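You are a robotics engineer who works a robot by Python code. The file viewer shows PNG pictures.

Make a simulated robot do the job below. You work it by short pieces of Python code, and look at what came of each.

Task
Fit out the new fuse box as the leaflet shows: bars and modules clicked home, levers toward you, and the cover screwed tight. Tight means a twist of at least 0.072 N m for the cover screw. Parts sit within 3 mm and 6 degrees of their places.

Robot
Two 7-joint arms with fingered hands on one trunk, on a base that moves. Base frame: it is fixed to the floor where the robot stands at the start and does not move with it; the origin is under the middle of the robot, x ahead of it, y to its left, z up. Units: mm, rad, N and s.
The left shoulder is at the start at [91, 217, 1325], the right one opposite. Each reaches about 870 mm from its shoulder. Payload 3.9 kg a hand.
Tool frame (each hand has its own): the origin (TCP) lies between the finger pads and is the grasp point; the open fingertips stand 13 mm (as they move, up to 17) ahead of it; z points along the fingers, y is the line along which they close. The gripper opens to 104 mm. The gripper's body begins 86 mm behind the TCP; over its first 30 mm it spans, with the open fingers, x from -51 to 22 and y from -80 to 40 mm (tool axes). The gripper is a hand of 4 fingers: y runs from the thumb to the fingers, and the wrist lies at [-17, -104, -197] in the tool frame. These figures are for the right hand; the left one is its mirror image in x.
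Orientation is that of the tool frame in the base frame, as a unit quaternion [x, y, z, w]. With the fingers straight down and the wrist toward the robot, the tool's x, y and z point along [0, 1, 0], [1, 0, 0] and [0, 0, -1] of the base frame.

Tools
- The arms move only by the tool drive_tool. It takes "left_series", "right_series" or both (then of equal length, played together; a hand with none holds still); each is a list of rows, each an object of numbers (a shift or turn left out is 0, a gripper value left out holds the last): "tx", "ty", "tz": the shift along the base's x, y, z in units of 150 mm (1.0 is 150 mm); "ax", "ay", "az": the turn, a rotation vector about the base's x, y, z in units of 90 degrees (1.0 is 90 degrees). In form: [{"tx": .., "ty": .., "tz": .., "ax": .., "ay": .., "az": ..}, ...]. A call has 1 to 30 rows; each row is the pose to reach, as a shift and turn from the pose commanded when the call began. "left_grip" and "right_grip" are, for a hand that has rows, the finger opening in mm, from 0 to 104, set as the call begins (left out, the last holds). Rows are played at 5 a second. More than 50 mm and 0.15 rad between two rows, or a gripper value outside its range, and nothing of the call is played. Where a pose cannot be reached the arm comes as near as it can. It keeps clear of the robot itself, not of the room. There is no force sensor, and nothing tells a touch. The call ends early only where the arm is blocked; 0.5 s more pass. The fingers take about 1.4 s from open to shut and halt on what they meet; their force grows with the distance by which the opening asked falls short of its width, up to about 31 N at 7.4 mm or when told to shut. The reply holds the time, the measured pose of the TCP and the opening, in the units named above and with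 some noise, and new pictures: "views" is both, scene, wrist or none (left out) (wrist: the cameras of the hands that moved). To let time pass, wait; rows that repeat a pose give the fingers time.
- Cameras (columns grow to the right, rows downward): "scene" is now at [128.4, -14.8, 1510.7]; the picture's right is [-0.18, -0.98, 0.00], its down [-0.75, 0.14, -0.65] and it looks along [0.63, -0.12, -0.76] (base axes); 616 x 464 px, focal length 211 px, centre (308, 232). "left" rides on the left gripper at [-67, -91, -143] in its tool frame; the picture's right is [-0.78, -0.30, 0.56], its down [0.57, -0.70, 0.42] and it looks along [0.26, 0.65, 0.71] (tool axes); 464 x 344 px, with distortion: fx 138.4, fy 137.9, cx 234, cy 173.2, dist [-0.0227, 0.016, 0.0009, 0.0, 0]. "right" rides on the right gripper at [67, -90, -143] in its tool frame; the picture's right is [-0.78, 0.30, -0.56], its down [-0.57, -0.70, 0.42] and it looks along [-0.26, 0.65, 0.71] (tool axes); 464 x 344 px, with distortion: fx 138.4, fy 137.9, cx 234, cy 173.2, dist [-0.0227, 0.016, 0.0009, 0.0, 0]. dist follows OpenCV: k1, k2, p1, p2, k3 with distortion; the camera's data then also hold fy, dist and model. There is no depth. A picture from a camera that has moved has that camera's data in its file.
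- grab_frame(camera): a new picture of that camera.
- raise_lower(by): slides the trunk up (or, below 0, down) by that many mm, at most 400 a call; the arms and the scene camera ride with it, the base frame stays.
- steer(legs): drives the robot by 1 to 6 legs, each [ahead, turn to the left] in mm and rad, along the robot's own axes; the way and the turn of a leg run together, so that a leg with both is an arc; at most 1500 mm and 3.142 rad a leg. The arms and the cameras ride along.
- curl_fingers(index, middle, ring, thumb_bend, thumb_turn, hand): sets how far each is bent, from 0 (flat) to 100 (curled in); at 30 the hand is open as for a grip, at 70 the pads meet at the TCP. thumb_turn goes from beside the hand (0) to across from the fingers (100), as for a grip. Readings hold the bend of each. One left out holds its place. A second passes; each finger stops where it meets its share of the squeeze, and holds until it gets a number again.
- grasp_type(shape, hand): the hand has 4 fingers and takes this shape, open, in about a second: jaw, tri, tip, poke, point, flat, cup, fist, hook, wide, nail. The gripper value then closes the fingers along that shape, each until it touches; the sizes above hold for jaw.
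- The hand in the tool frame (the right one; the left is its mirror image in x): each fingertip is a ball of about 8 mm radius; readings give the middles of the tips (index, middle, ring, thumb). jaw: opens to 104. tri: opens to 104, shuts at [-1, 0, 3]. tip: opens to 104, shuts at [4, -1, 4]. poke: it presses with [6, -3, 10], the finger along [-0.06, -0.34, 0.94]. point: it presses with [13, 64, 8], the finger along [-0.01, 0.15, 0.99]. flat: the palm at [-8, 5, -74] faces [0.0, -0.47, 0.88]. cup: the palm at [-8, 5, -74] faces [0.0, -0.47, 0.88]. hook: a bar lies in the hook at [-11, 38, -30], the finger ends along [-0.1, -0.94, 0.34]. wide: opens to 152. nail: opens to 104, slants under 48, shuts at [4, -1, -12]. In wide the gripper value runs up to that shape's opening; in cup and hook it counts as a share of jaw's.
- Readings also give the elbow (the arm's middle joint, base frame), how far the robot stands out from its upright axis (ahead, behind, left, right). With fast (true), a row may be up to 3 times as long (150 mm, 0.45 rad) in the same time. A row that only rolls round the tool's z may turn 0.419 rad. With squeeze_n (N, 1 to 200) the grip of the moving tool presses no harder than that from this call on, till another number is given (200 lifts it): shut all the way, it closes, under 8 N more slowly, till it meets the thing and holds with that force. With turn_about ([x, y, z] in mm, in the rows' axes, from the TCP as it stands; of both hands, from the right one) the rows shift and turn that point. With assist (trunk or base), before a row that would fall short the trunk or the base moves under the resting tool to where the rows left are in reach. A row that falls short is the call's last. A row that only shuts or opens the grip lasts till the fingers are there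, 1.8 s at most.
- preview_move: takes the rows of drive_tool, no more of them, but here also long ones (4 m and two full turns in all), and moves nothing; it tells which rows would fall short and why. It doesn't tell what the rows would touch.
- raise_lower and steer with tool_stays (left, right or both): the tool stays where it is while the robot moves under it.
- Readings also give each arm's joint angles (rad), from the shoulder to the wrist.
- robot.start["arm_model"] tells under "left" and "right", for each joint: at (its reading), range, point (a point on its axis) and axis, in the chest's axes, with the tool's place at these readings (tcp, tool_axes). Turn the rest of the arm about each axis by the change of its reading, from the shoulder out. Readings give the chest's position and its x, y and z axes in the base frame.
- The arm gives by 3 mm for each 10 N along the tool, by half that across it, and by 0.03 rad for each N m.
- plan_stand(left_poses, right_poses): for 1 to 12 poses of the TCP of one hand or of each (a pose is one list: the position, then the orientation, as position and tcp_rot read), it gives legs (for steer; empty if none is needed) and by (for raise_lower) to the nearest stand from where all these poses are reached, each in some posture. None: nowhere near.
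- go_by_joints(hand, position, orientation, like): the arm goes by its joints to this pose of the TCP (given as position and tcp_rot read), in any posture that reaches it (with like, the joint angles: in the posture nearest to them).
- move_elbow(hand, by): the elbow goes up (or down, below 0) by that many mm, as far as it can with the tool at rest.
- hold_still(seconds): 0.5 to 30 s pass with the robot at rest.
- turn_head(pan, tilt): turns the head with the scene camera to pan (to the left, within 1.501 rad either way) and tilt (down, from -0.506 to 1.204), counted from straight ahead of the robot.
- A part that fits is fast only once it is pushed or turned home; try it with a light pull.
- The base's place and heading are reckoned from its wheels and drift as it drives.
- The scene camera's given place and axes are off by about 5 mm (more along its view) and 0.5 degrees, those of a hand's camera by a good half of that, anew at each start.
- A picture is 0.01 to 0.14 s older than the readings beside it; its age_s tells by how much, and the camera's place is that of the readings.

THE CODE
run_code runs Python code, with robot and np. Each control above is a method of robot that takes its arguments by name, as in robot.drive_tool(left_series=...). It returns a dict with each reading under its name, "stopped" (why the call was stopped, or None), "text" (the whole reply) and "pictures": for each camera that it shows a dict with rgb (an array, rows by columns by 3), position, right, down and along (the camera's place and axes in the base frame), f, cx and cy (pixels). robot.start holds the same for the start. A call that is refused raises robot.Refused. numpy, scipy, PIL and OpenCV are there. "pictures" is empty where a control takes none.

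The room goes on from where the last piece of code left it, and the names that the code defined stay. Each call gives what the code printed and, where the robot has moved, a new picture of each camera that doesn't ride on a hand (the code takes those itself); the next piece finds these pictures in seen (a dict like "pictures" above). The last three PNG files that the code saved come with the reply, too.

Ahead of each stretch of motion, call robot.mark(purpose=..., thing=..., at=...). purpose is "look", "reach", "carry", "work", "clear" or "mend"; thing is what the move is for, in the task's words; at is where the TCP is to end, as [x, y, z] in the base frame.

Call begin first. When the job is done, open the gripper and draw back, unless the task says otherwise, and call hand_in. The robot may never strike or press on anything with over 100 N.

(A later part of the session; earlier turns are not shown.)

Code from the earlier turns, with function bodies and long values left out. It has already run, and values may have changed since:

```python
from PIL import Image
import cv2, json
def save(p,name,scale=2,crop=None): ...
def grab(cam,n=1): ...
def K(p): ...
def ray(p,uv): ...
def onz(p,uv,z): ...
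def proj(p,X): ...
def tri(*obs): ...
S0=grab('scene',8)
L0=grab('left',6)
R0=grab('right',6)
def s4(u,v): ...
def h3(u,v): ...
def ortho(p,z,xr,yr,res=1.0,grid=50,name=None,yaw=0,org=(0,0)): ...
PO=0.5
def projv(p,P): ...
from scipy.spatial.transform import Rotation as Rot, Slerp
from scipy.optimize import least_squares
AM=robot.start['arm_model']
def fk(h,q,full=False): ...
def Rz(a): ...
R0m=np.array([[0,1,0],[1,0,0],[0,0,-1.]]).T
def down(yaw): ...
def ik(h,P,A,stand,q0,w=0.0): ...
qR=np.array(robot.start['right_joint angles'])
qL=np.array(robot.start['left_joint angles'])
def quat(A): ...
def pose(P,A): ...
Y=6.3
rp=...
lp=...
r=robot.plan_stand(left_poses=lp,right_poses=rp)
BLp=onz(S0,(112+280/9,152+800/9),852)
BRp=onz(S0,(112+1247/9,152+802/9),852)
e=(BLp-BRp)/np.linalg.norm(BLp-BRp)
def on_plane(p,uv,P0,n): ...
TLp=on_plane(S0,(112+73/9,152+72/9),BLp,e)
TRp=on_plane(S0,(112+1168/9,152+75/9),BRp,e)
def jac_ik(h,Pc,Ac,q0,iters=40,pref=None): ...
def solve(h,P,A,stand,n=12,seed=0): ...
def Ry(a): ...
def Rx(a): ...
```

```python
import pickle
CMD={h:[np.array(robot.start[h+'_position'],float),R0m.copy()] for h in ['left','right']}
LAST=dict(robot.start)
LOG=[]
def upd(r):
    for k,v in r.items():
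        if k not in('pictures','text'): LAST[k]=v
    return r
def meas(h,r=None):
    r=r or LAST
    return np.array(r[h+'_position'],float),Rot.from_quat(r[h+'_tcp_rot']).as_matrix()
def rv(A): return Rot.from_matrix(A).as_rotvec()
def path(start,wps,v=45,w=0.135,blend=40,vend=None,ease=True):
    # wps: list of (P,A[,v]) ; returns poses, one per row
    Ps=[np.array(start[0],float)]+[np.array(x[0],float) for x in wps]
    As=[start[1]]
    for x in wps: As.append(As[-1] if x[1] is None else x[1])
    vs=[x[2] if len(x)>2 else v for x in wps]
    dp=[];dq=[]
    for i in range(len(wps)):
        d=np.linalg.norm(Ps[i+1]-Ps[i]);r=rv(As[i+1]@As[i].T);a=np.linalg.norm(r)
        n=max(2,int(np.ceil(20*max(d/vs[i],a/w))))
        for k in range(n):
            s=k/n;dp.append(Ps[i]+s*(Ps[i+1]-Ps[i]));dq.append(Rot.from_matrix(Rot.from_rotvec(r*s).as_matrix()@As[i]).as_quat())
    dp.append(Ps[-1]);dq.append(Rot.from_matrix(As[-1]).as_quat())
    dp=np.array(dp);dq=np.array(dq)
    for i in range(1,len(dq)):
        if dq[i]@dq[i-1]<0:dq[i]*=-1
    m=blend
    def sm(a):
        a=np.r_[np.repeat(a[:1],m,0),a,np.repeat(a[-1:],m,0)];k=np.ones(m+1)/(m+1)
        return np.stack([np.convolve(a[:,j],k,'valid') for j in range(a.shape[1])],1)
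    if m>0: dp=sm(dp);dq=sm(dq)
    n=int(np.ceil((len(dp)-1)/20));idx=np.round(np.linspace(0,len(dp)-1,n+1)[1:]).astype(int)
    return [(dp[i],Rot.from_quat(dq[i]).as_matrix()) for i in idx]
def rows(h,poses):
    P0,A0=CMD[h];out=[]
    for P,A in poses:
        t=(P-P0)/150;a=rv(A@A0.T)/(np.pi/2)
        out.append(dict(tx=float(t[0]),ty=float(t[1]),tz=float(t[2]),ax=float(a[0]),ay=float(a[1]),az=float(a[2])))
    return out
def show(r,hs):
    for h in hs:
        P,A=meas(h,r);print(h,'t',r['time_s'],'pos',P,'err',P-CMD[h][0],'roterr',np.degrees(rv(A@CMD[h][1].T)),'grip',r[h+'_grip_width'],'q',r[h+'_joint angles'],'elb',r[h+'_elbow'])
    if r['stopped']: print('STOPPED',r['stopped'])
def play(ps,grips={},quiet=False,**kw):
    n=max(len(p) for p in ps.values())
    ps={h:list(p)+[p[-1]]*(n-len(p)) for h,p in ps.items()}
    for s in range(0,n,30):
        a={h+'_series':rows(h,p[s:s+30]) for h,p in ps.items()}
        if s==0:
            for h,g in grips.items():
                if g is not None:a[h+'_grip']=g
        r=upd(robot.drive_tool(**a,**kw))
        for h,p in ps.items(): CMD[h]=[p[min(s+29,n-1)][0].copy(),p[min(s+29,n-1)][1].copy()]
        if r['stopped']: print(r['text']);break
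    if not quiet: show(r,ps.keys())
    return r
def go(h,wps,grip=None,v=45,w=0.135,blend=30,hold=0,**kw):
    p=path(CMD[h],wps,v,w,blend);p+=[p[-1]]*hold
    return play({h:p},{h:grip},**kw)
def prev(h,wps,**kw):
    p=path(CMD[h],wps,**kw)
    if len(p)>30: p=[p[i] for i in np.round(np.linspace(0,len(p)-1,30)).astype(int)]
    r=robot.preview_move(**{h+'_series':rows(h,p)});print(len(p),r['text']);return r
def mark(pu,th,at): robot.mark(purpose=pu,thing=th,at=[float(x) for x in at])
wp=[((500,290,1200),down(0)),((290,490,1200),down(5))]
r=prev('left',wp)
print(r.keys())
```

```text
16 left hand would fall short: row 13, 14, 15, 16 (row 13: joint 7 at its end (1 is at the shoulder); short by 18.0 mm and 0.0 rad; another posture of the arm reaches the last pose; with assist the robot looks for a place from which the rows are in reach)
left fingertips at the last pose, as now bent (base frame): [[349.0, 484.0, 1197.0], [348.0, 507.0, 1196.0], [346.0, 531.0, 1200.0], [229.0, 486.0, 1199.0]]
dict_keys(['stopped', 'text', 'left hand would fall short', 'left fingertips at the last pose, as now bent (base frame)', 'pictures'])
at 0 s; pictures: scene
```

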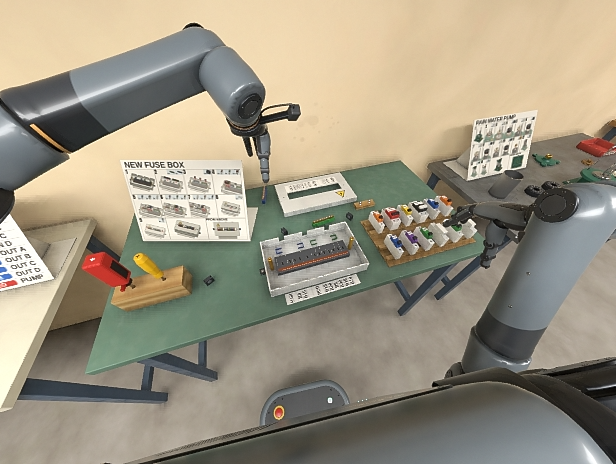

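```python
for P in [(290,490,1200),(320,490,1190),(350,470,1180)]:
  for yw in [0,15]:
    o=solve('left',P,down(yw),(3,-1,0,1307),14)
    print(P,yw,len(o))
    for x in o[:3]: print('    ',*x)
```

```text
(290, 490, 1200) 0 13
     0.09220392505244357 [ 1.82  0.29  1.67  2.14 -1.29 -1.91 -1.97] [ 374.07  221.   1404.29]
     0.05357695747844016 [-1.09  0.92  1.37  2.46  1.67 -1.28  0.05] [-136.58  433.2  1272.83]
     0.04386712065975962 [-0.62  0.8   1.22  2.47  1.49 -1.66  0.06] [ -71.92  435.33 1166.12]
(290, 490, 1200) 15 3
     0.06370851886697859 [ 1.64  0.18  1.55  2.24 -1.14 -1.94 -1.67] [ 383.16  204.09 1346.47]
     0.0060474718132113026 [-0.23  0.67  1.27  2.21 -2.04  1.99  3.  ] [  16.21  422.25 1103.45]
     0.0015931316338297918 [ 1.57  0.17  1.51  2.25 -1.09 -2.01 -1.63] [ 383.94  209.47 1324.89]
(320, 490, 1190) 0 13
     0.12755547262991684 [ 1.79  0.23  1.7   2.11 -1.22 -1.88 -1.88] [ 377.13  204.68 1390.8 ]
     0.09210640549195404 [-1.03  1.    1.27  2.42  1.59 -1.25  0.11] [-113.75  451.56 1272.48]
     0.09009613701010455 [-0.96  0.98  1.24  2.42  1.56 -1.3   0.11] [-107.54  452.25 1255.48]
(320, 490, 1190) 15 13
     0.102329479812451 [ 1.6   0.1   1.56  2.22 -1.07 -1.9  -1.57] [ 382.45  185.77 1328.45]
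     0.05857139115983623 [ 1.55  0.09  1.52  2.22 -1.03 -1.95 -1.54] [ 382.44  189.25 1312.52]
     0.015808294978277626 [-0.15  0.65  1.18  2.19 -2.15  1.99  2.99] [  42.84  419.44 1095.63]
(350, 470, 1180) 0 13
     0.07435924224633839 [-0.72  0.98  1.04  2.44  1.4  -1.42  0.2 ] [ -66.21  463.46 1213.09]
     0.06865539943153243 [-0.45  0.84  0.95  2.44  1.28 -1.65  0.15] [ -22.    449.1  1149.91]
     0.06750399724417866 [-0.38  0.8   0.93  2.45  1.25 -1.71  0.14] [  -8.29  443.47 1135.57]
(350, 470, 1180) 15 13
     0.07815906724044708 [ 1.48 -0.05  1.47  2.25 -0.95 -1.93 -1.4 ] [ 374.24  155.6  1282.22]
     0.04230280489349436 [ 1.43 -0.05  1.44  2.25 -0.92 -1.96 -1.37] [ 372.59  159.4  1268.29]
     0.03335209452370713 [ 1.41 -0.05  1.43  2.26 -0.91 -1.97 -1.36] [ 372.08  160.37 1264.84]
at 0 s; pictures: none, as the robot has not moved
```

```python
for xy in [(505,465),(495,480)]:
    o,d=ray(S0,(93,260)); t=((np.array(xy)-o[:2])@d[:2])/(d[:2]@d[:2]); print(o+t*d)
for P in [(420,470,1230),(450,460,1230)]:
  for A,nm in [(down(0),'0'),(down(-15),'-15'),(Ry(-15)@down(-15),'-15 tilt')]:
    o=solve('left',P,A,(3,-1,0,1307),14)
    print(P,nm,len(o))
    for x in o[:4]: print('    ',*x)
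```

```text
[ 509.53  461.37 1062.45]
[ 512.95  465.64 1058.44]
(420, 470, 1230) 0 14
     0.2712408962213053 [-0.34  1.18  0.85  2.24  1.37 -1.56  0.29] [  29.12  496.56 1220.88]
     0.2683552890131784 [-0.23  1.11  0.81  2.24  1.32 -1.65  0.27] [  45.51  490.91 1199.71]
     0.2655740254074024 [-0.13  1.04  0.77  2.25  1.26 -1.74  0.25] [  65.23  482.44 1178.14]
     0.09474960067760918 [ 0.05  0.89  0.73  2.25  1.12 -1.91  0.18] [ 108.65  459.27 1142.69]
(420, 470, 1230) -15 14
     0.3680250242195062 [-0.46  1.27  0.93  2.15  1.61 -1.45  0.01] [  16.25  502.77 1253.25]
     0.36057121362483224 [-0.3   1.18  0.86  2.15  1.54 -1.57  0.01] [  36.72  497.74 1221.5 ]
     0.3463828704774543 [-0.19  1.12  0.82  2.16  1.48 -1.66  0.  ] [  54.17  491.53 1199.61]
     0.1936183235528285 [-0.96  1.44  1.22  2.12  1.8  -1.18 -0.03] [ -17.07  500.17 1335.52]
(420, 470, 1230) -15 tilt 14
     0.23695834259788118 [-0.87  1.2   1.15  2.28  1.67 -1.01 -0.09] [ -56.57  485.31 1279.94]
     0.23021070446038072 [-0.69  1.13  1.06  2.28  1.59 -1.13 -0.08] [ -40.89  484.43 1242.07]
     0.22201284283313738 [-0.46  1.02  0.97  2.29  1.49 -1.31 -0.09] [ -11.04  477.13 1192.72]
     0.21510598388625102 [-0.26  0.9   0.91  2.3   1.39 -1.5  -0.11] [  27.3   462.42 1149.55]
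(450, 460, 1230) 0 14
     0.3204802559008413 [-0.22  1.23  0.71  2.19  1.33 -1.55  0.33] [  55.19  501.08 1227.47]
     0.31891922423605257 [-0.15  1.18  0.68  2.19  1.29 -1.6   0.32] [  66.26  496.67 1212.14]
     0.3005221294252869 [-0.04  1.08  0.65  2.2   1.22 -1.71  0.29] [  87.2   486.24 1186.74]
     0.14872724670686055 [ 0.11  0.94  0.62  2.2   1.1  -1.86  0.22] [ 122.89  464.31 1153.85]
(450, 460, 1230) -15 14
     0.41508615517358427 [-0.34  1.33  0.79  2.1   1.58 -1.43  0.04] [  42.26  507.48 1260.23]
     0.4089782981822454 [-0.22  1.25  0.74  2.1   1.52 -1.52  0.04] [  56.95  503.28 1235.27]
     0.40229838194454937 [-0.12  1.18  0.7   2.11  1.46 -1.6   0.04] [  72.75  497.   1212.9 ]
     0.22603136314017847 [-0.93  1.54  1.16  2.07  1.79 -1.13  0.01] [   9.09  504.33 1350.19]
(450, 460, 1230) -15 tilt 14
     0.27797862841071774 [-0.85  1.3   1.08  2.24  1.62 -0.95 -0.03] [ -32.68  495.85 1295.68]
     0.26820676931447895 [-0.6   1.2   0.95  2.25  1.53 -1.11 -0.02] [ -14.17  494.41 1246.54]
     0.26021380277525363 [-0.4   1.09  0.86  2.25  1.44 -1.27 -0.04] [  10.5   486.75 1202.52]
     0.2542859766565808 [-0.2   0.96  0.8   2.26  1.34 -1.45 -0.06] [  45.58  470.79 1158.98]
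at 0 s; pictures: none, as the robot has not moved
```

```python
mark('reach','left hand toward the grommet and drivers, clear of the leaflet',(430,465,1230))
P=np.array([430,465,1230.]);A=down(-15)
r=upd(robot.go_by_joints(hand='left',position=P.tolist(),orientation=quat(A),like=[-0.3,1.2,0.82,2.13,1.54,-1.54,0.02]))
CMD['left']=[P,A];show(r,['left','right'])
L1=grab('left',4);S1=grab('scene',4);save(L1,'l.png',3)
print(r['text'])
```

```text
left t 5.6 pos [ 429.1  465.  1229.7] err [-0.9  0.  -0.3] roterr [-0.04 -0.32 -0.27] grip 103.9 q [-0.374, 1.274, 0.857, 2.135, 1.583, -1.466, 0.024] elb [28.6, 507.6, 1246.2]
right t 5.6 pos [ 360.6 -433.3 1106.9] err [ 0.   0.1 -0.1] roterr [-0.16  0.    0.  ] grip 103.5 q [-0.003, 0.23, 0.698, 2.508, 0.623, -2.005, -0.206] elb [91.8, -308.0, 1028.0]
time_s: 5.6
left_position: [429.1, 465.0, 1229.7]
left_tcp_rot: [0.795, 0.607, 0.002, 0.002]
left_grip_width: 103.9
left_shape: jaw
left_bend: [30.0, 30.0, 30.0, 30.0, 98.0]
left_fingertips: [[-11.6, 58.8, 3.5], [11.0, 60.2, 4.1], [34.5, 59.7, -0.5], [0.0, -59.2, 1.3]]
left_joint angles: [-0.374, 1.274, 0.857, 2.135, 1.583, -1.466, 0.024]
left_elbow: [28.6, 507.6, 1246.2]
right_position: [360.6, -433.3, 1106.9]
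right_tcp_rot: [0.707, 0.707, -0.001, 0.001]
right_grip_width: 103.5
right_shape: jaw
right_bend: [30.0, 30.0, 30.0, 30.0, 98.0]
right_fingertips: [[11.9, 59.9, 3.3], [-10.8, 59.8, 4.3], [-35.1, 59.9, -0.1], [0.6, -60.6, 1.3]]
right_joint angles: [-0.003, 0.23, 0.698, 2.508, 0.623, -2.005, -0.206]
right_elbow: [91.8, -308.0, 1028.0]
trunk travel left (down, up): [-758.0, 182.0]
robot x, y, heading: [3.1, -1.4, 0.0]
stands out: [510.0, 235.0, 568.0, 491.0]
chest position: [-0.4, -0.0, 1305.5]
chest axes: [[1.0, 0.0, -0.0001], [0.0, 1.0, 0.0], [0.0001, 0.0, 1.0]]
head pan, tilt: [-0.185, 0.869]
at 6 s; pictures: scene, l.png
```

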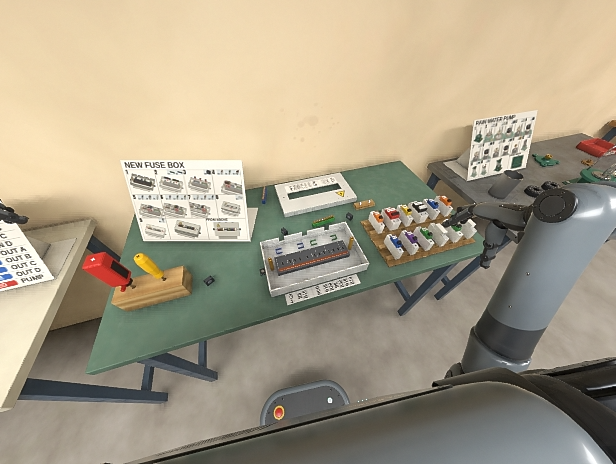

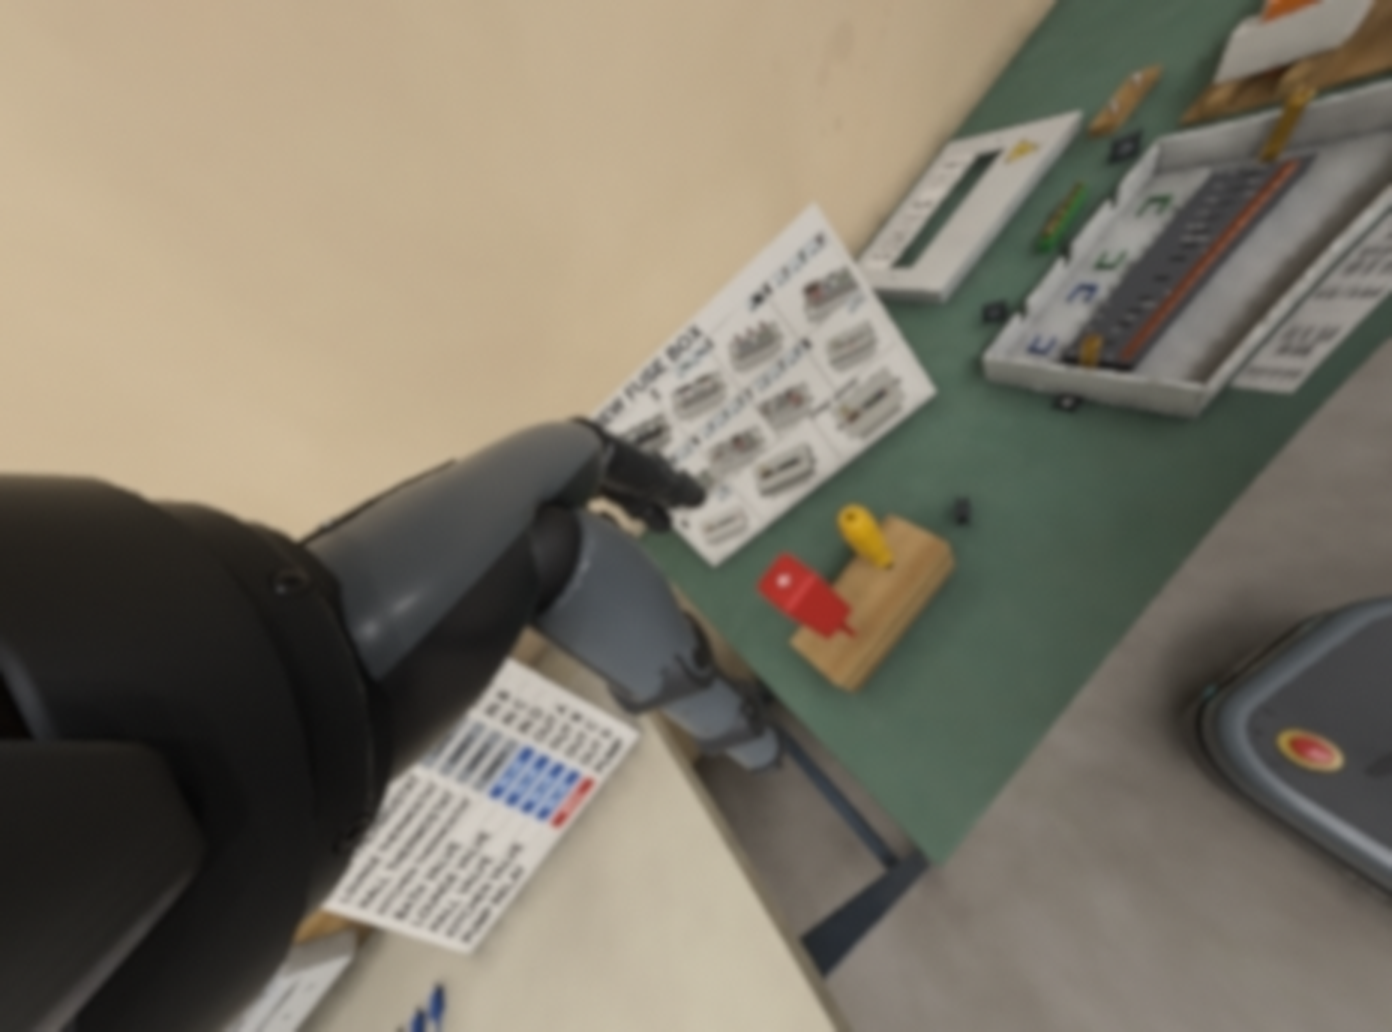

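```python
print('red top',tri((S1,(92.5,259.5)),(L1,h3(784,579))))
print('yellow top',tri((S1,s4(150,463)),(L1,h3(851,516))))
print('leaflet TR',tri((S1,(241.7,160.3)),(L1,h3(815,203))))
def ride(r0,r1,hs=('left','right')):
    x0,y0,h0=r0['robot x, y, heading'];x1,y1,h1=r1['robot x, y, heading']
    Rb=Rz(np.degrees(h1-h0))
    for h in hs:
        CMD[h]=[Rb@(CMD[h][0]-[x0,y0,0])+[x1,y1,0],Rb@CMD[h][1]]
r0=dict(LAST)
mark('reach','blue bar: step up to the bench',(540,-390,1107))
r=upd(robot.steer(legs=[[165,0.11]]));ride(r0,r);show(r,['left','right']);print(r['robot x, y, heading'],r['chest position'])
S2=grab('scene',6);L2=grab('left',4);R2=grab('right',4)
save(S2,'s.png',2.5);save(R2,'r.png',3)
```

```text
red top (array([ 495.7 ,  442.79, 1083.12]), [1.0, 1.0])
yellow top (array([ 511.35,  365.69, 1051.83]), [0.8, 0.8])
leaflet TR (array([ 812.89,   88.72, 1111.02]), [6.6, 6.6])
left t 7.5 pos [ 545.5  518.8 1228.8] err [ 7.55 -2.12 -1.2 ] roterr [0.09 0.07 0.11] grip 103.9 q [-0.372, 1.281, 0.853, 2.129, 1.583, -1.47, 0.03] elb [138.6, 514.7, 1248.9]
right t 7.5 pos [ 571.4 -383.1 1106.2] err [ 6.51 -3.35 -0.8 ] roterr [-0.01  0.16  0.03] grip 103.8 q [-0.003, 0.23, 0.698, 2.508, 0.623, -2.005, -0.206] elb [287.6, -286.6, 1028.4]
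[163.3, 11.6, 0.107] [167.7, 9.9, 1305.8]
at 7 s; pictures: scene, s.png, r.png
```

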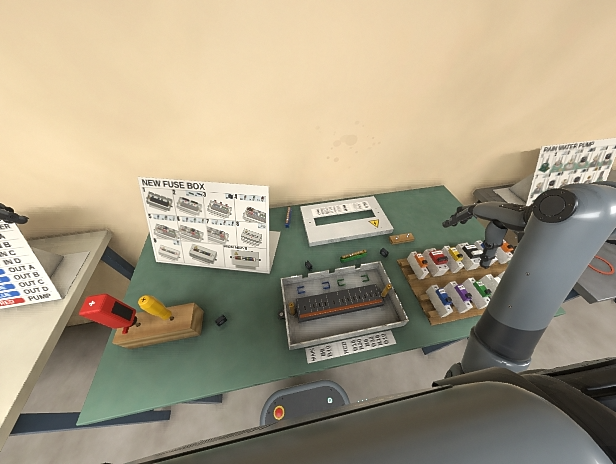

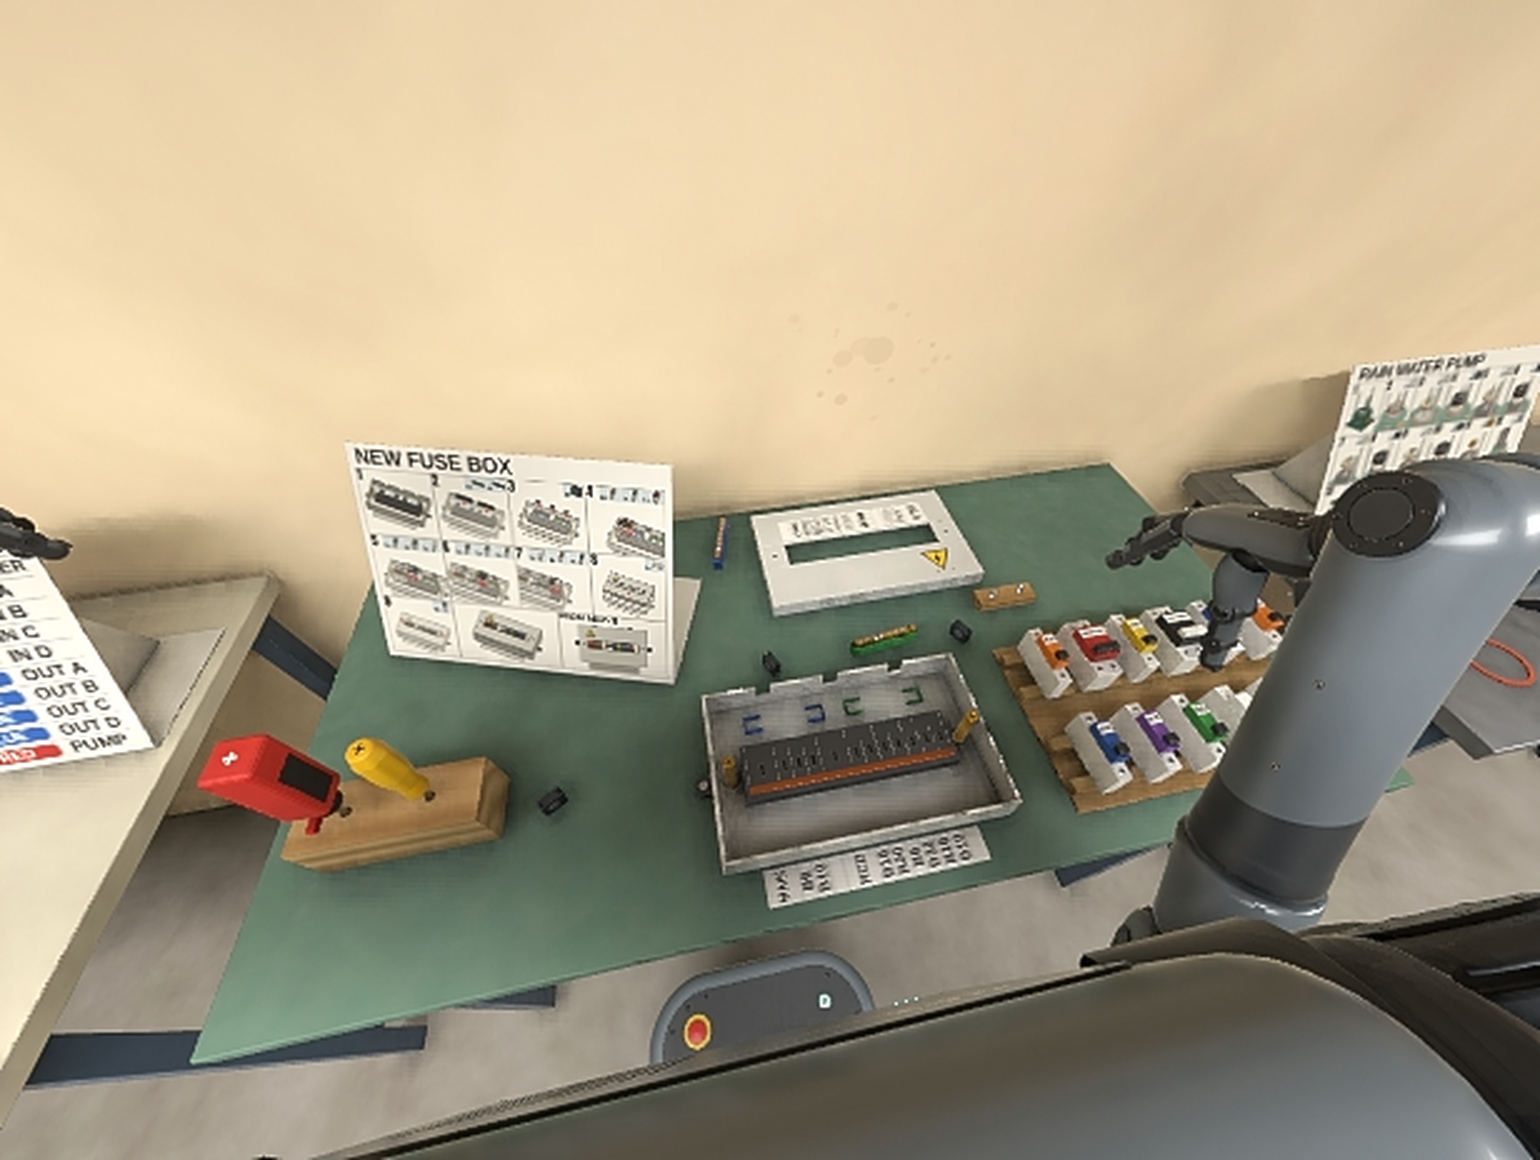

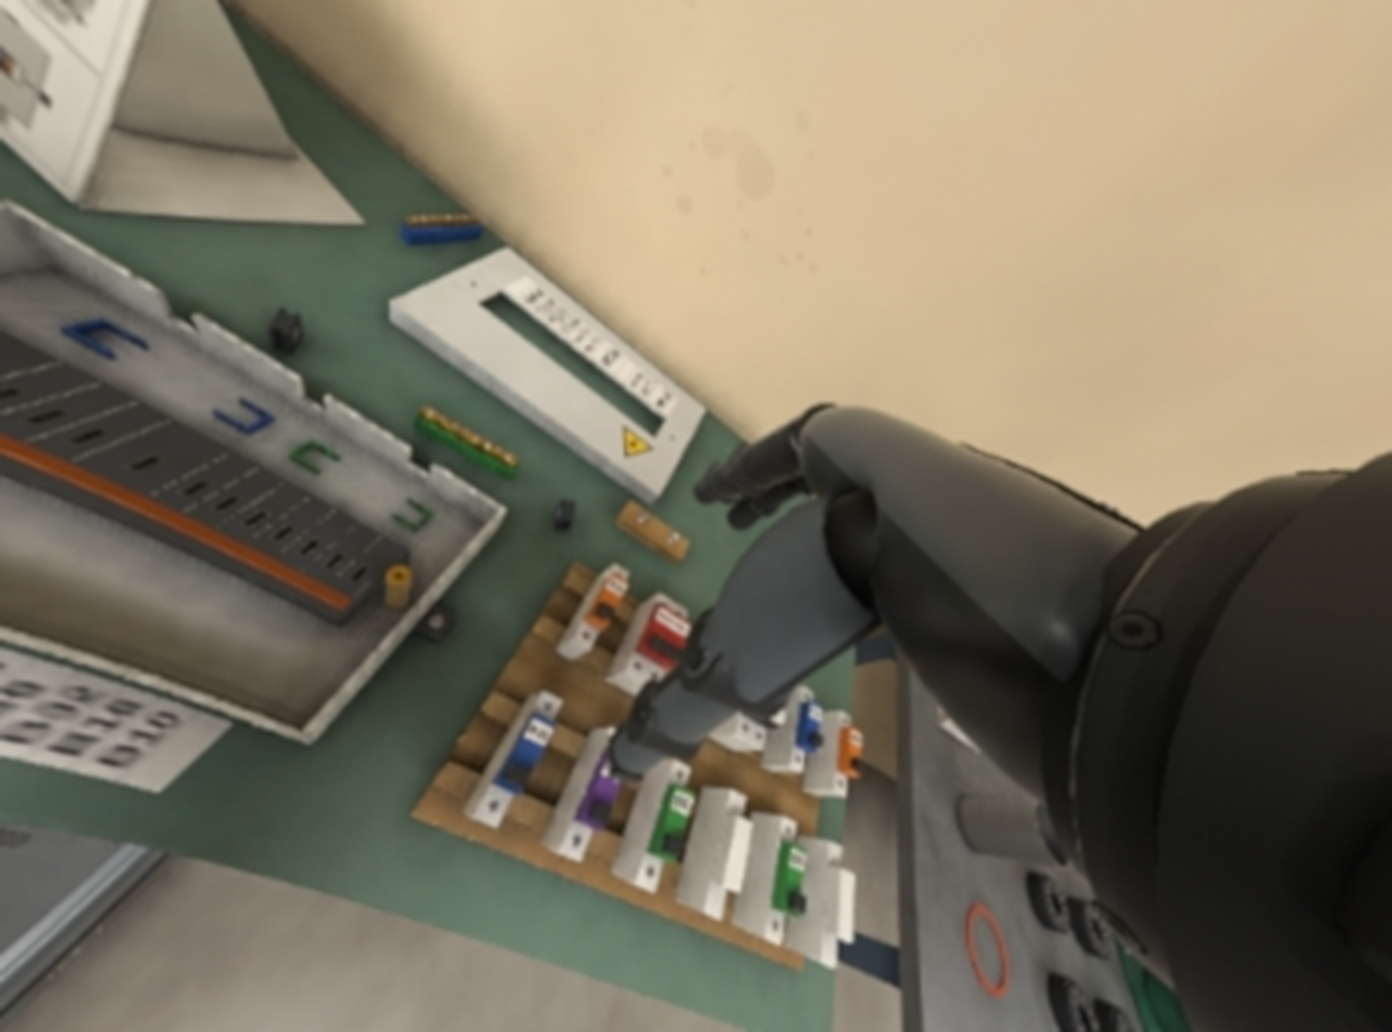

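```python
def s25(u,v): return (u/2.5,v/2.5)
print('red label',tri((S2,s25(1096,629)),(R2,h3(672,622))))
print('blue label',tri((S2,s25(1104,724)),(R2,h3(538,733))))
print('tray FL',tri((S2,s25(1079,812)),(R2,h3(414,815))))
print('strip FR',tri((S2,s25(990,859)),(R2,h3(162,792))))
print('box FR',tri((S2,s25(1022,800)),(R2,h3(306,738))))
print('box BR',tri((S2,s25(951,654)),(R2,h3(505,509))))
print('cover FR',tri((S2,s25(984,572)),(R2,h3(657,497))))
print('cover FL',tri((S2,s25(774,602)),(R2,h3(391,303))))
print('cover BL',tri((S2,s25(751,515)),(R2,h3(508,248))))
print('cover BR',tri((S2,s25(935,490)),(R2,h3(706,411))))
print('leaflet foot',tri((S2,s25(701,578)),(R2,h3(366,224))))
r=robot.grab_frame(camera='right');print(r.keys())
MOUNT={'left':(np.array([-67,-91,-143.]),),'right':(np.array([67,-90,-143.]),)}
for h,p in [('left',L2),('right',R2)]:
    P,A=meas(h);print(h,A.T@(p['position']-P),'\n',(A.T@np.array([p['right'],p['down'],p['along']]).T).T.round(4).tolist())
ps=[robot.grab_frame(camera='right')['pictures']['right'] for i in range(10)]
print(np.std([p['position'] for p in ps],0),np.std([p['along'] for p in ps],0)*1000)
print(LAST['chest axes'])
```

```text
red label (array([ 634.81, -424.  ,  971.17]), [3.8, 3.8])
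blue label (array([ 522.72, -385.89,  954.85]), [1.3, 1.3])
tray FL (array([ 458.15, -365.55,  865.8 ]), [1.3, 1.3])
strip FR (array([ 420.08, -249.25,  854.08]), [1.3, 1.3])
box FR (array([ 465.59, -286.15,  903.94]), [0.7, 0.7])
box BR (array([ 655.37, -263.87,  904.73]), [1.6, 1.6])
cover FR (array([ 802.77, -365.58,  886.79]), [6.6, 6.6])
cover FL (array([776.32, -35.29, 877.62]), [6.7, 6.7])
cover BL (array([975.27, -10.45, 874.42]), [5.7, 5.7])
cover BR (array([1013.95, -348.82,  874.26]), [7.4, 7.4])
leaflet foot (array([857.59,  77.83, 852.01]), [4.4, 4.4])
dict_keys(['stopped', 'text', 'taken', 'pictures'])
left [ -68.33  -90.94 -144.35] 
 [[-0.7762, -0.2976, 0.5558], [0.5729, -0.701, 0.4248], [0.2631, 0.6481, 0.7147]]
right [  66.77  -92.27 -143.73] 
 [[-0.776, 0.2957, -0.5571], [-0.5722, -0.7015, 0.4248], [-0.265, 0.6485, 0.7136]]
[0. 0. 0.] [0. 0. 0.]
[[0.9943, 0.1064, -0.0019], [-0.1064, 0.9943, -0.0004], [0.0019, 0.0006, 1.0]]
at 7 s; pictures: none, as the robot has not moved
```

```python
def tcp_from_cam(h,p):
    Ac=np.array([p['right'],p['down'],p['along']]).T
    A=Ac@RM[h].T; U,_,Vt=np.linalg.svd(A);A=U@Vt
    return p['position']-A@TM[h],A
# nominal mounts from the start readings
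RM={};TM={}
for h,p in [('left',L0),('right',R0)]:
    P,A=meas(h,robot.start);RM[h]=A.T@np.array([p['right'],p['down'],p['along']]).T;TM[h]=A.T@(p['position']-P);print(h,TM[h],RM[h].T.round(4).tolist())
print(tcp_from_cam('right',R2),tcp_from_cam('left',L2))
CMD['right']=[np.array([570.5,-383.1,1106.6]),down(6.1)];CMD['left']=[np.array([545.,518.8,1229.5]),down(-8.9)]
Ab=Ry(-15)@down(80)
wp=[((690,-230,1110),down(35)),((790,-60,1110),Ry(-12)@down(72))]
r=prev('right',wp)
```

```text
left [ -67.4  -91.7 -143.1] [[-0.7755, -0.2974, 0.5569], [0.5737, -0.7003, 0.4248], [0.2637, 0.649, 0.7137]]
right [  66.99  -93.3  -144.19] [[-0.778, 0.2967, -0.5539], [-0.5708, -0.7021, 0.4256], [-0.2626, 0.6473, 0.7156]]
(array([ 572.74, -383.68, 1106.12]), array([[-0.11,  0.99, -0.  ],
       [ 0.99,  0.11, -0.  ],
       [-0.  , -0.  , -1.  ]])) (array([ 545.92,  517.67, 1229.88]), array([[ 0.15,  0.99, -0.  ],
       [ 0.99, -0.15,  0.  ],
       [ 0.  , -0.  , -1.  ]]))
12 every row is in reach
right fingertips at the last pose, as now bent (base frame): [[795.0, -1.0, 1109.0], [817.0, -7.0, 1113.0], [839.0, -14.0, 1122.0], [770.0, -118.0, 1106.0]]
at 7 s; pictures: scene
```

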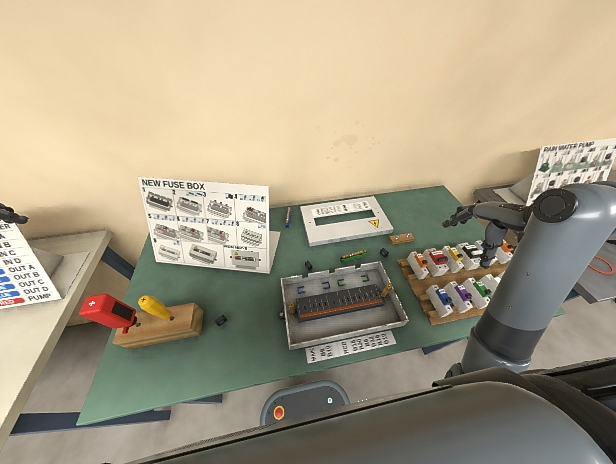

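```python
PICS={}
def snap(name,cams=('scene','right'),n=4):
    d={c:grab(c,n) for c in cams}
    d['read']={k:v for k,v in LAST.items() if k not in('arm_model',)}
    d['cmd']={h:[x.copy() for x in CMD[h]] for h in CMD}
    PICS[name]=d
    return d
PICS['p0']={'scene':S0,'left':L0,'right':R0,'read':dict(robot.start)}
PICS['p1']={'scene':S1,'left':L1}
PICS['p2']={'scene':S2,'left':L2,'right':R2,'read':dict(LAST)}
mark('reach','blue bar',(790,-60,990))
r=go('right',wp,grip=50)
d=snap('p3')
r=upd(robot.raise_lower(by=-120))
for h in CMD: CMD[h][0]=CMD[h][0]+[0,0,-120]
show(r,['left','right']);print(r['chest position'])
d=snap('p4',('scene','right','left'),6)
save(PICS['p3']['right'],'r3.png',3);save(d['right'],'r.png',3);save(d['scene'],'s.png',2.5)
```

```text
right t 10.1 pos [ 788.5  -60.1 1110.9] err [-1.5 -0.1  0.9] roterr [0.09 0.14 0.09] grip 49.8 q [0.595, 0.529, -0.227, 1.874, 0.995, -1.511, -0.515] elb [463.0, -302.4, 1117.4]
left t 12.1 pos [ 543.   518.7 1111.3] err [-2.  -0.1  1.8] roterr [ 0.07 -0.09  0.14] grip 103.9 q [-0.367, 1.279, 0.85, 2.129, 1.58, -1.471, 0.028] elb [140.8, 516.3, 1129.1]
right t 12.1 pos [787.8 -60.7 991.7] err [-2.2 -0.7  1.7] roterr [0.07 0.01 0.07] grip 49.8 q [0.592, 0.522, -0.223, 1.874, 0.988, -1.511, -0.518] elb [462.9, -301.8, 998.9]
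[164.7, 9.2, 1186.9]
at 12 s; pictures: scene, r3.png, r.png, s.png
```

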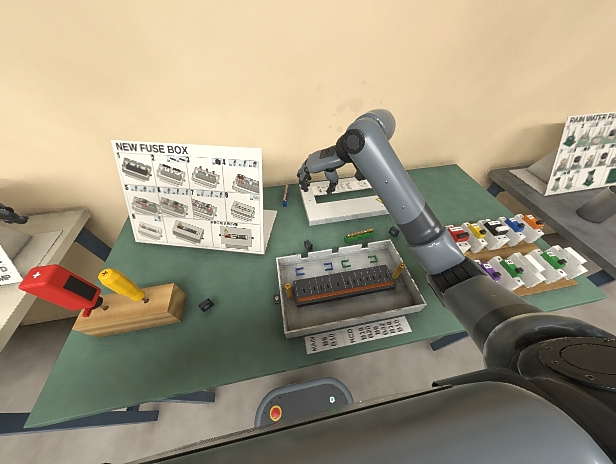

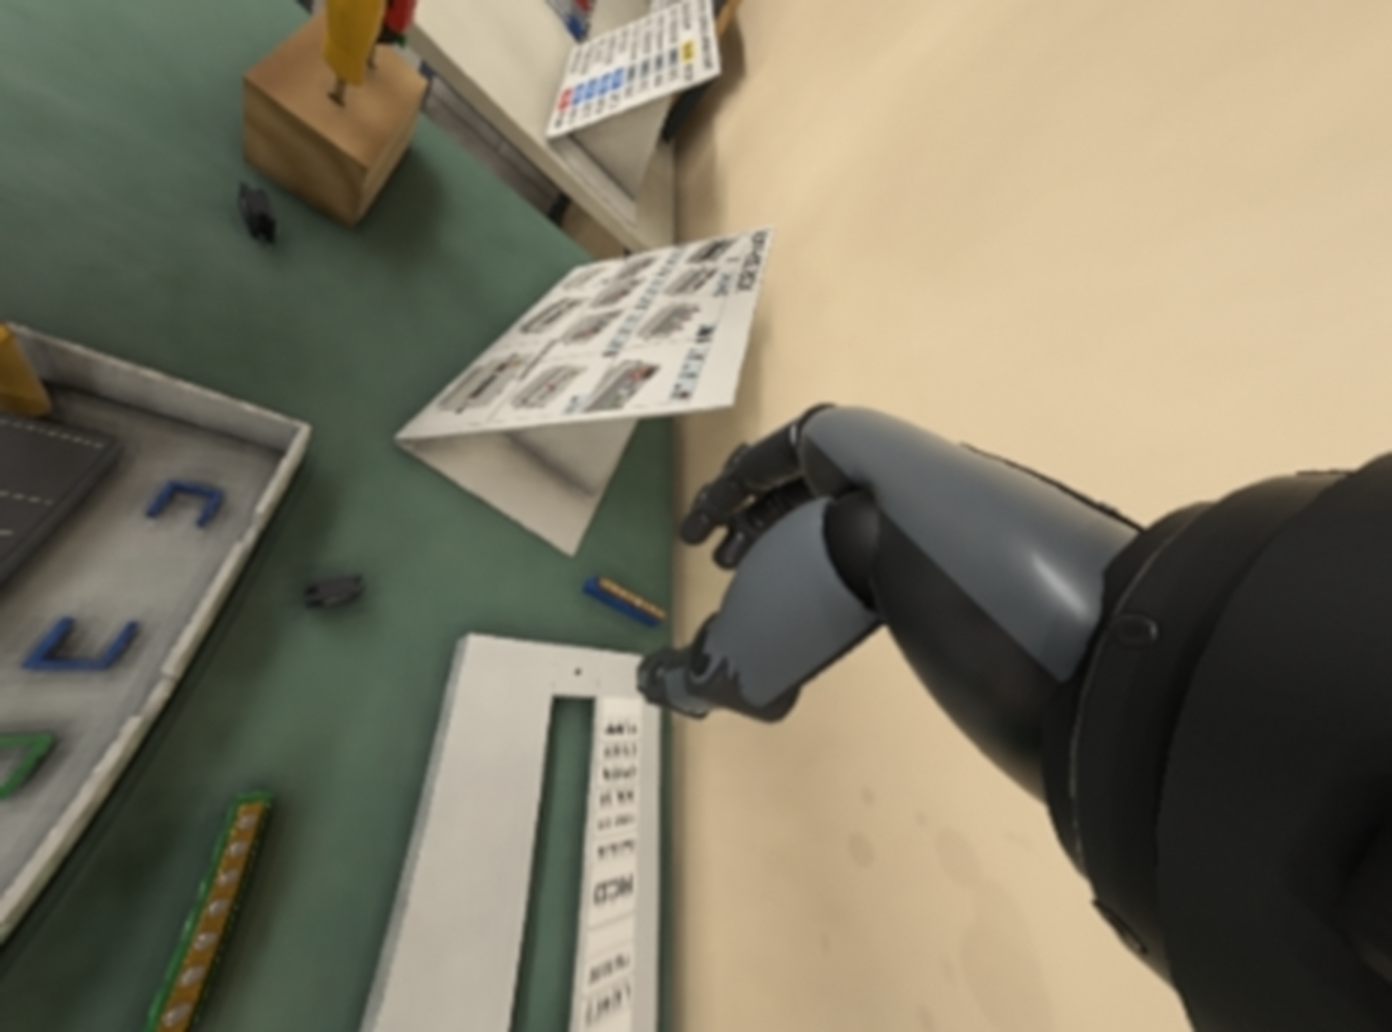

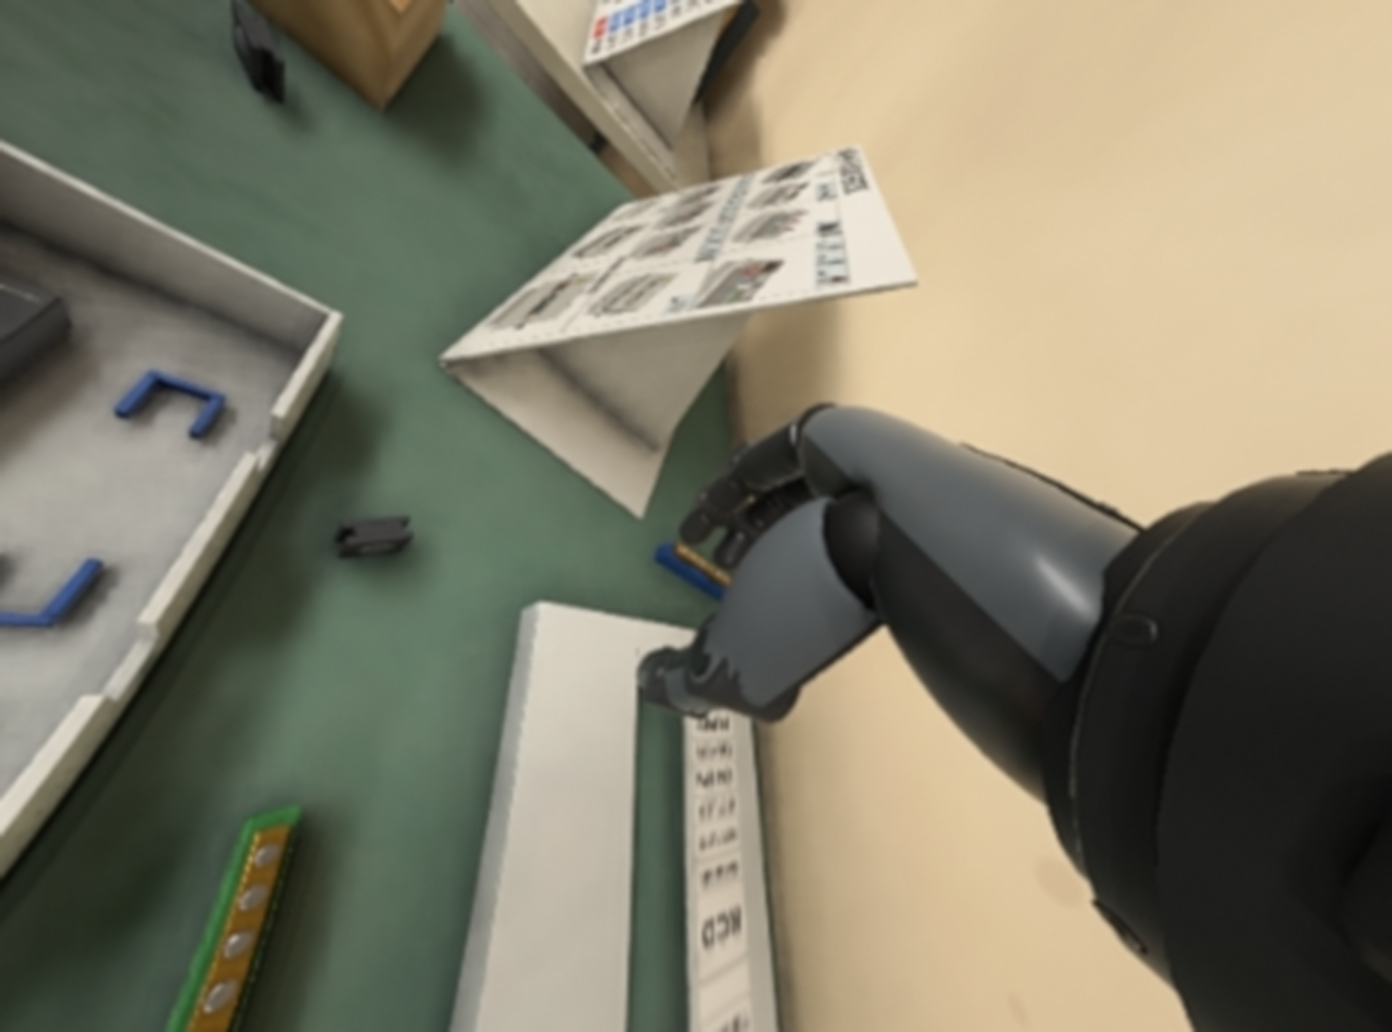

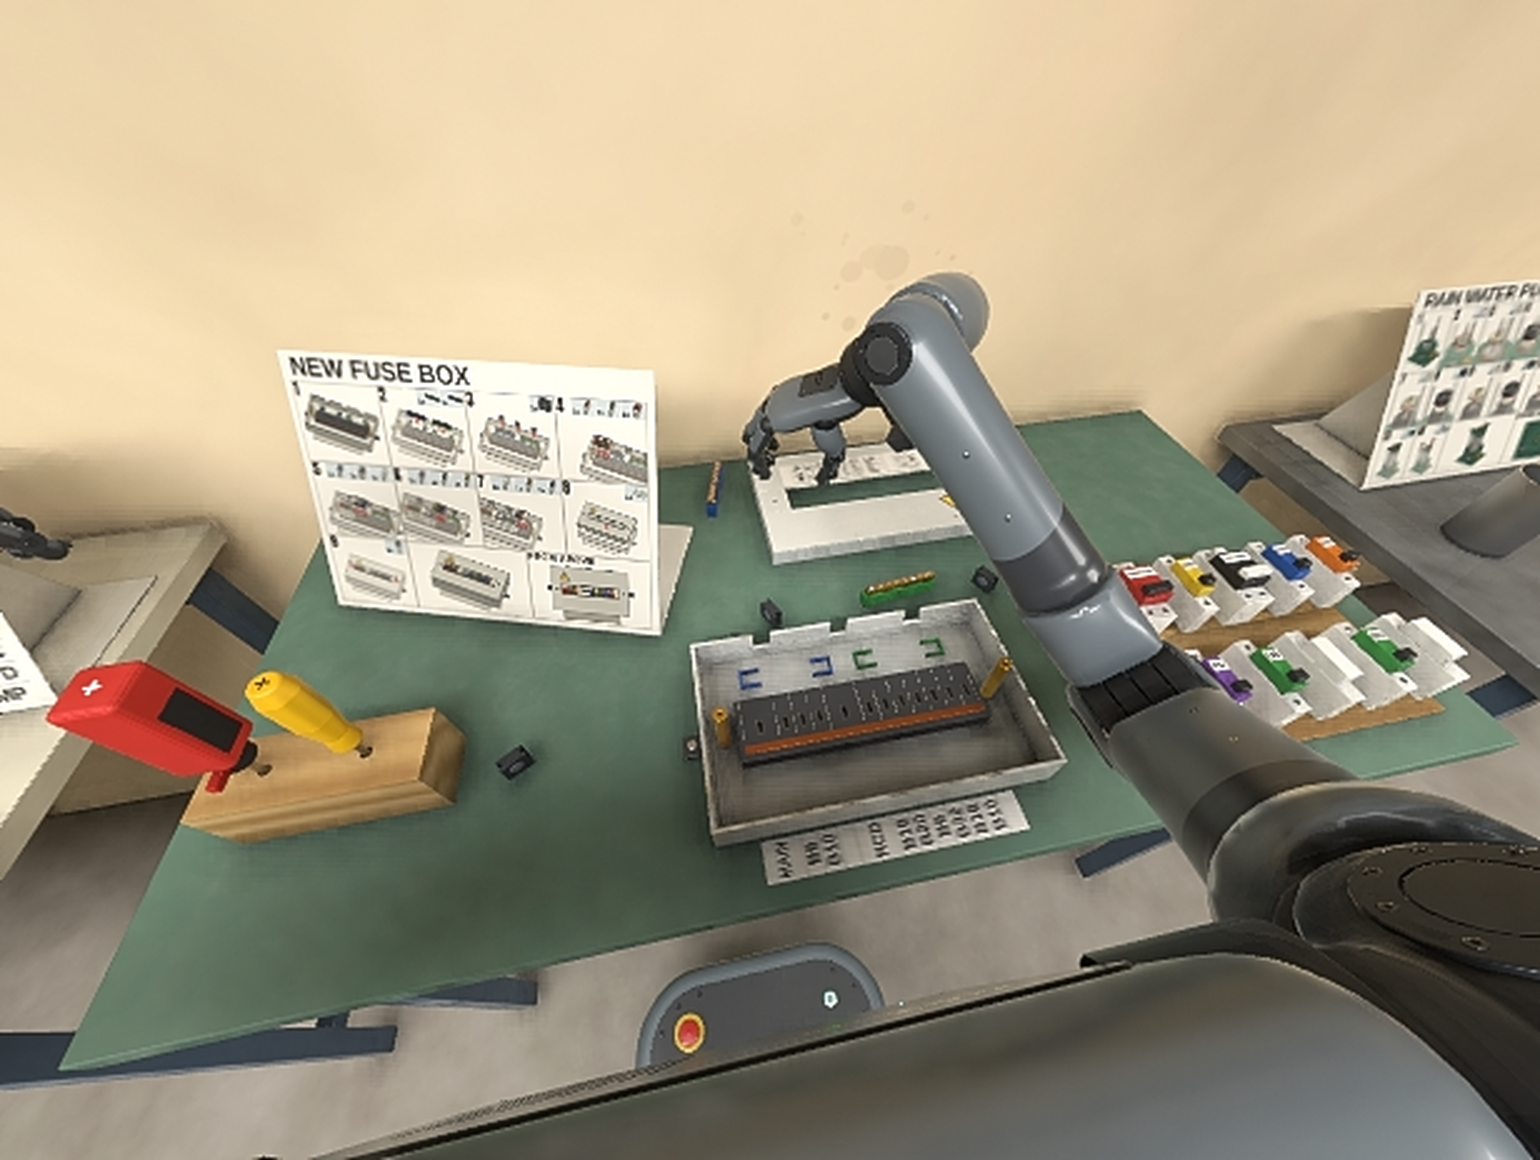

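```python
S4=PICS['p4']['scene']
def headcam(pan,tilt,pos,hd=0.1066):
    a=pan+hd; al=np.array([np.cos(a)*np.cos(tilt),np.sin(a)*np.cos(tilt),-np.sin(tilt)]);ri=np.array([np.sin(a),-np.cos(a),0]);dn=np.cross(al,ri)
    return dict(position=pos,right=ri,down=dn,along=al,f=210.8,cx=308,cy=232)
print(S4['position'],S4['along'],headcam(-0.185,0.869,S4['position'])['along'])
C=np.array([BLp,BRp,[803,90,1100],[890,505,1100]])
res=[]
for pan in np.arange(-1.2,1.5,.03):
    for tilt in np.arange(-.3,1.2,.03):
        uv=projv(headcam(pan,tilt,S4['position']),C)
        if uv.min()>6 and uv[:,0].max()<610 and uv[:,1].max()<458: res.append((cv2.contourArea(uv.astype(np.float32)),pan,tilt))
res.sort(reverse=True)
print(cv2.contourArea(projv(S4,C).astype(np.float32)));print(np.array(res[:25]))
def rect(p,P0,ex,ey,w,h,res=.3):
    X,Yy=np.meshgrid(np.arange(0,w,res),np.arange(0,h,res))
    P=P0+X[...,None]*ex+Yy[...,None]*ey
    uv=projv(p,P.reshape(-1,3)).reshape(X.shape+(2,)).astype(np.float32)
    return cv2.remap(p['rgb'],uv[...,0]-PO,uv[...,1]-PO,cv2.INTER_LANCZOS4)
dn=(BLp-TLp);dn/=np.linalg.norm(dn)
Image.fromarray(rect(S4,TLp+e*15,-e,dn,455,320)).save('leaf.png')
```

```text
[ 293.6    8.6 1392.6] [ 0.64 -0.05 -0.76] [ 0.64 -0.05 -0.76]
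13220.958920118166
[[27188.62    -0.33     0.21]
 [26962.11    -0.3      0.18]
 [25966.26    -0.36     0.27]
 [25779.02    -0.42     0.36]
 [25568.34    -0.33     0.24]
 [25366.38    -0.45     0.42]
 [25295.72    -0.3      0.21]
 [25149.7     -0.27     0.18]
 [25117.1     -0.39     0.33]
 [24580.4     -0.42     0.39]
 [24573.95    -0.36     0.3 ]
 [24313.04    -0.45     0.45]
 [24147.25    -0.33     0.27]
 [23909.25    -0.39     0.36]
 [23835.99    -0.3      0.24]
 [23640.64    -0.27     0.21]
 [23563.23    -0.24     0.18]
 [23525.07    -0.42     0.42]
 [23386.69    -0.45     0.48]
 [23349.37    -0.36     0.33]
 [22898.17    -0.33     0.3 ]
 [22845.65    -0.39     0.39]
 [22597.42     1.26     1.17]
 [22596.31    -0.42     0.45]
 [22573.56    -0.45     0.51]]
at 12 s; pictures: leaf.png
```

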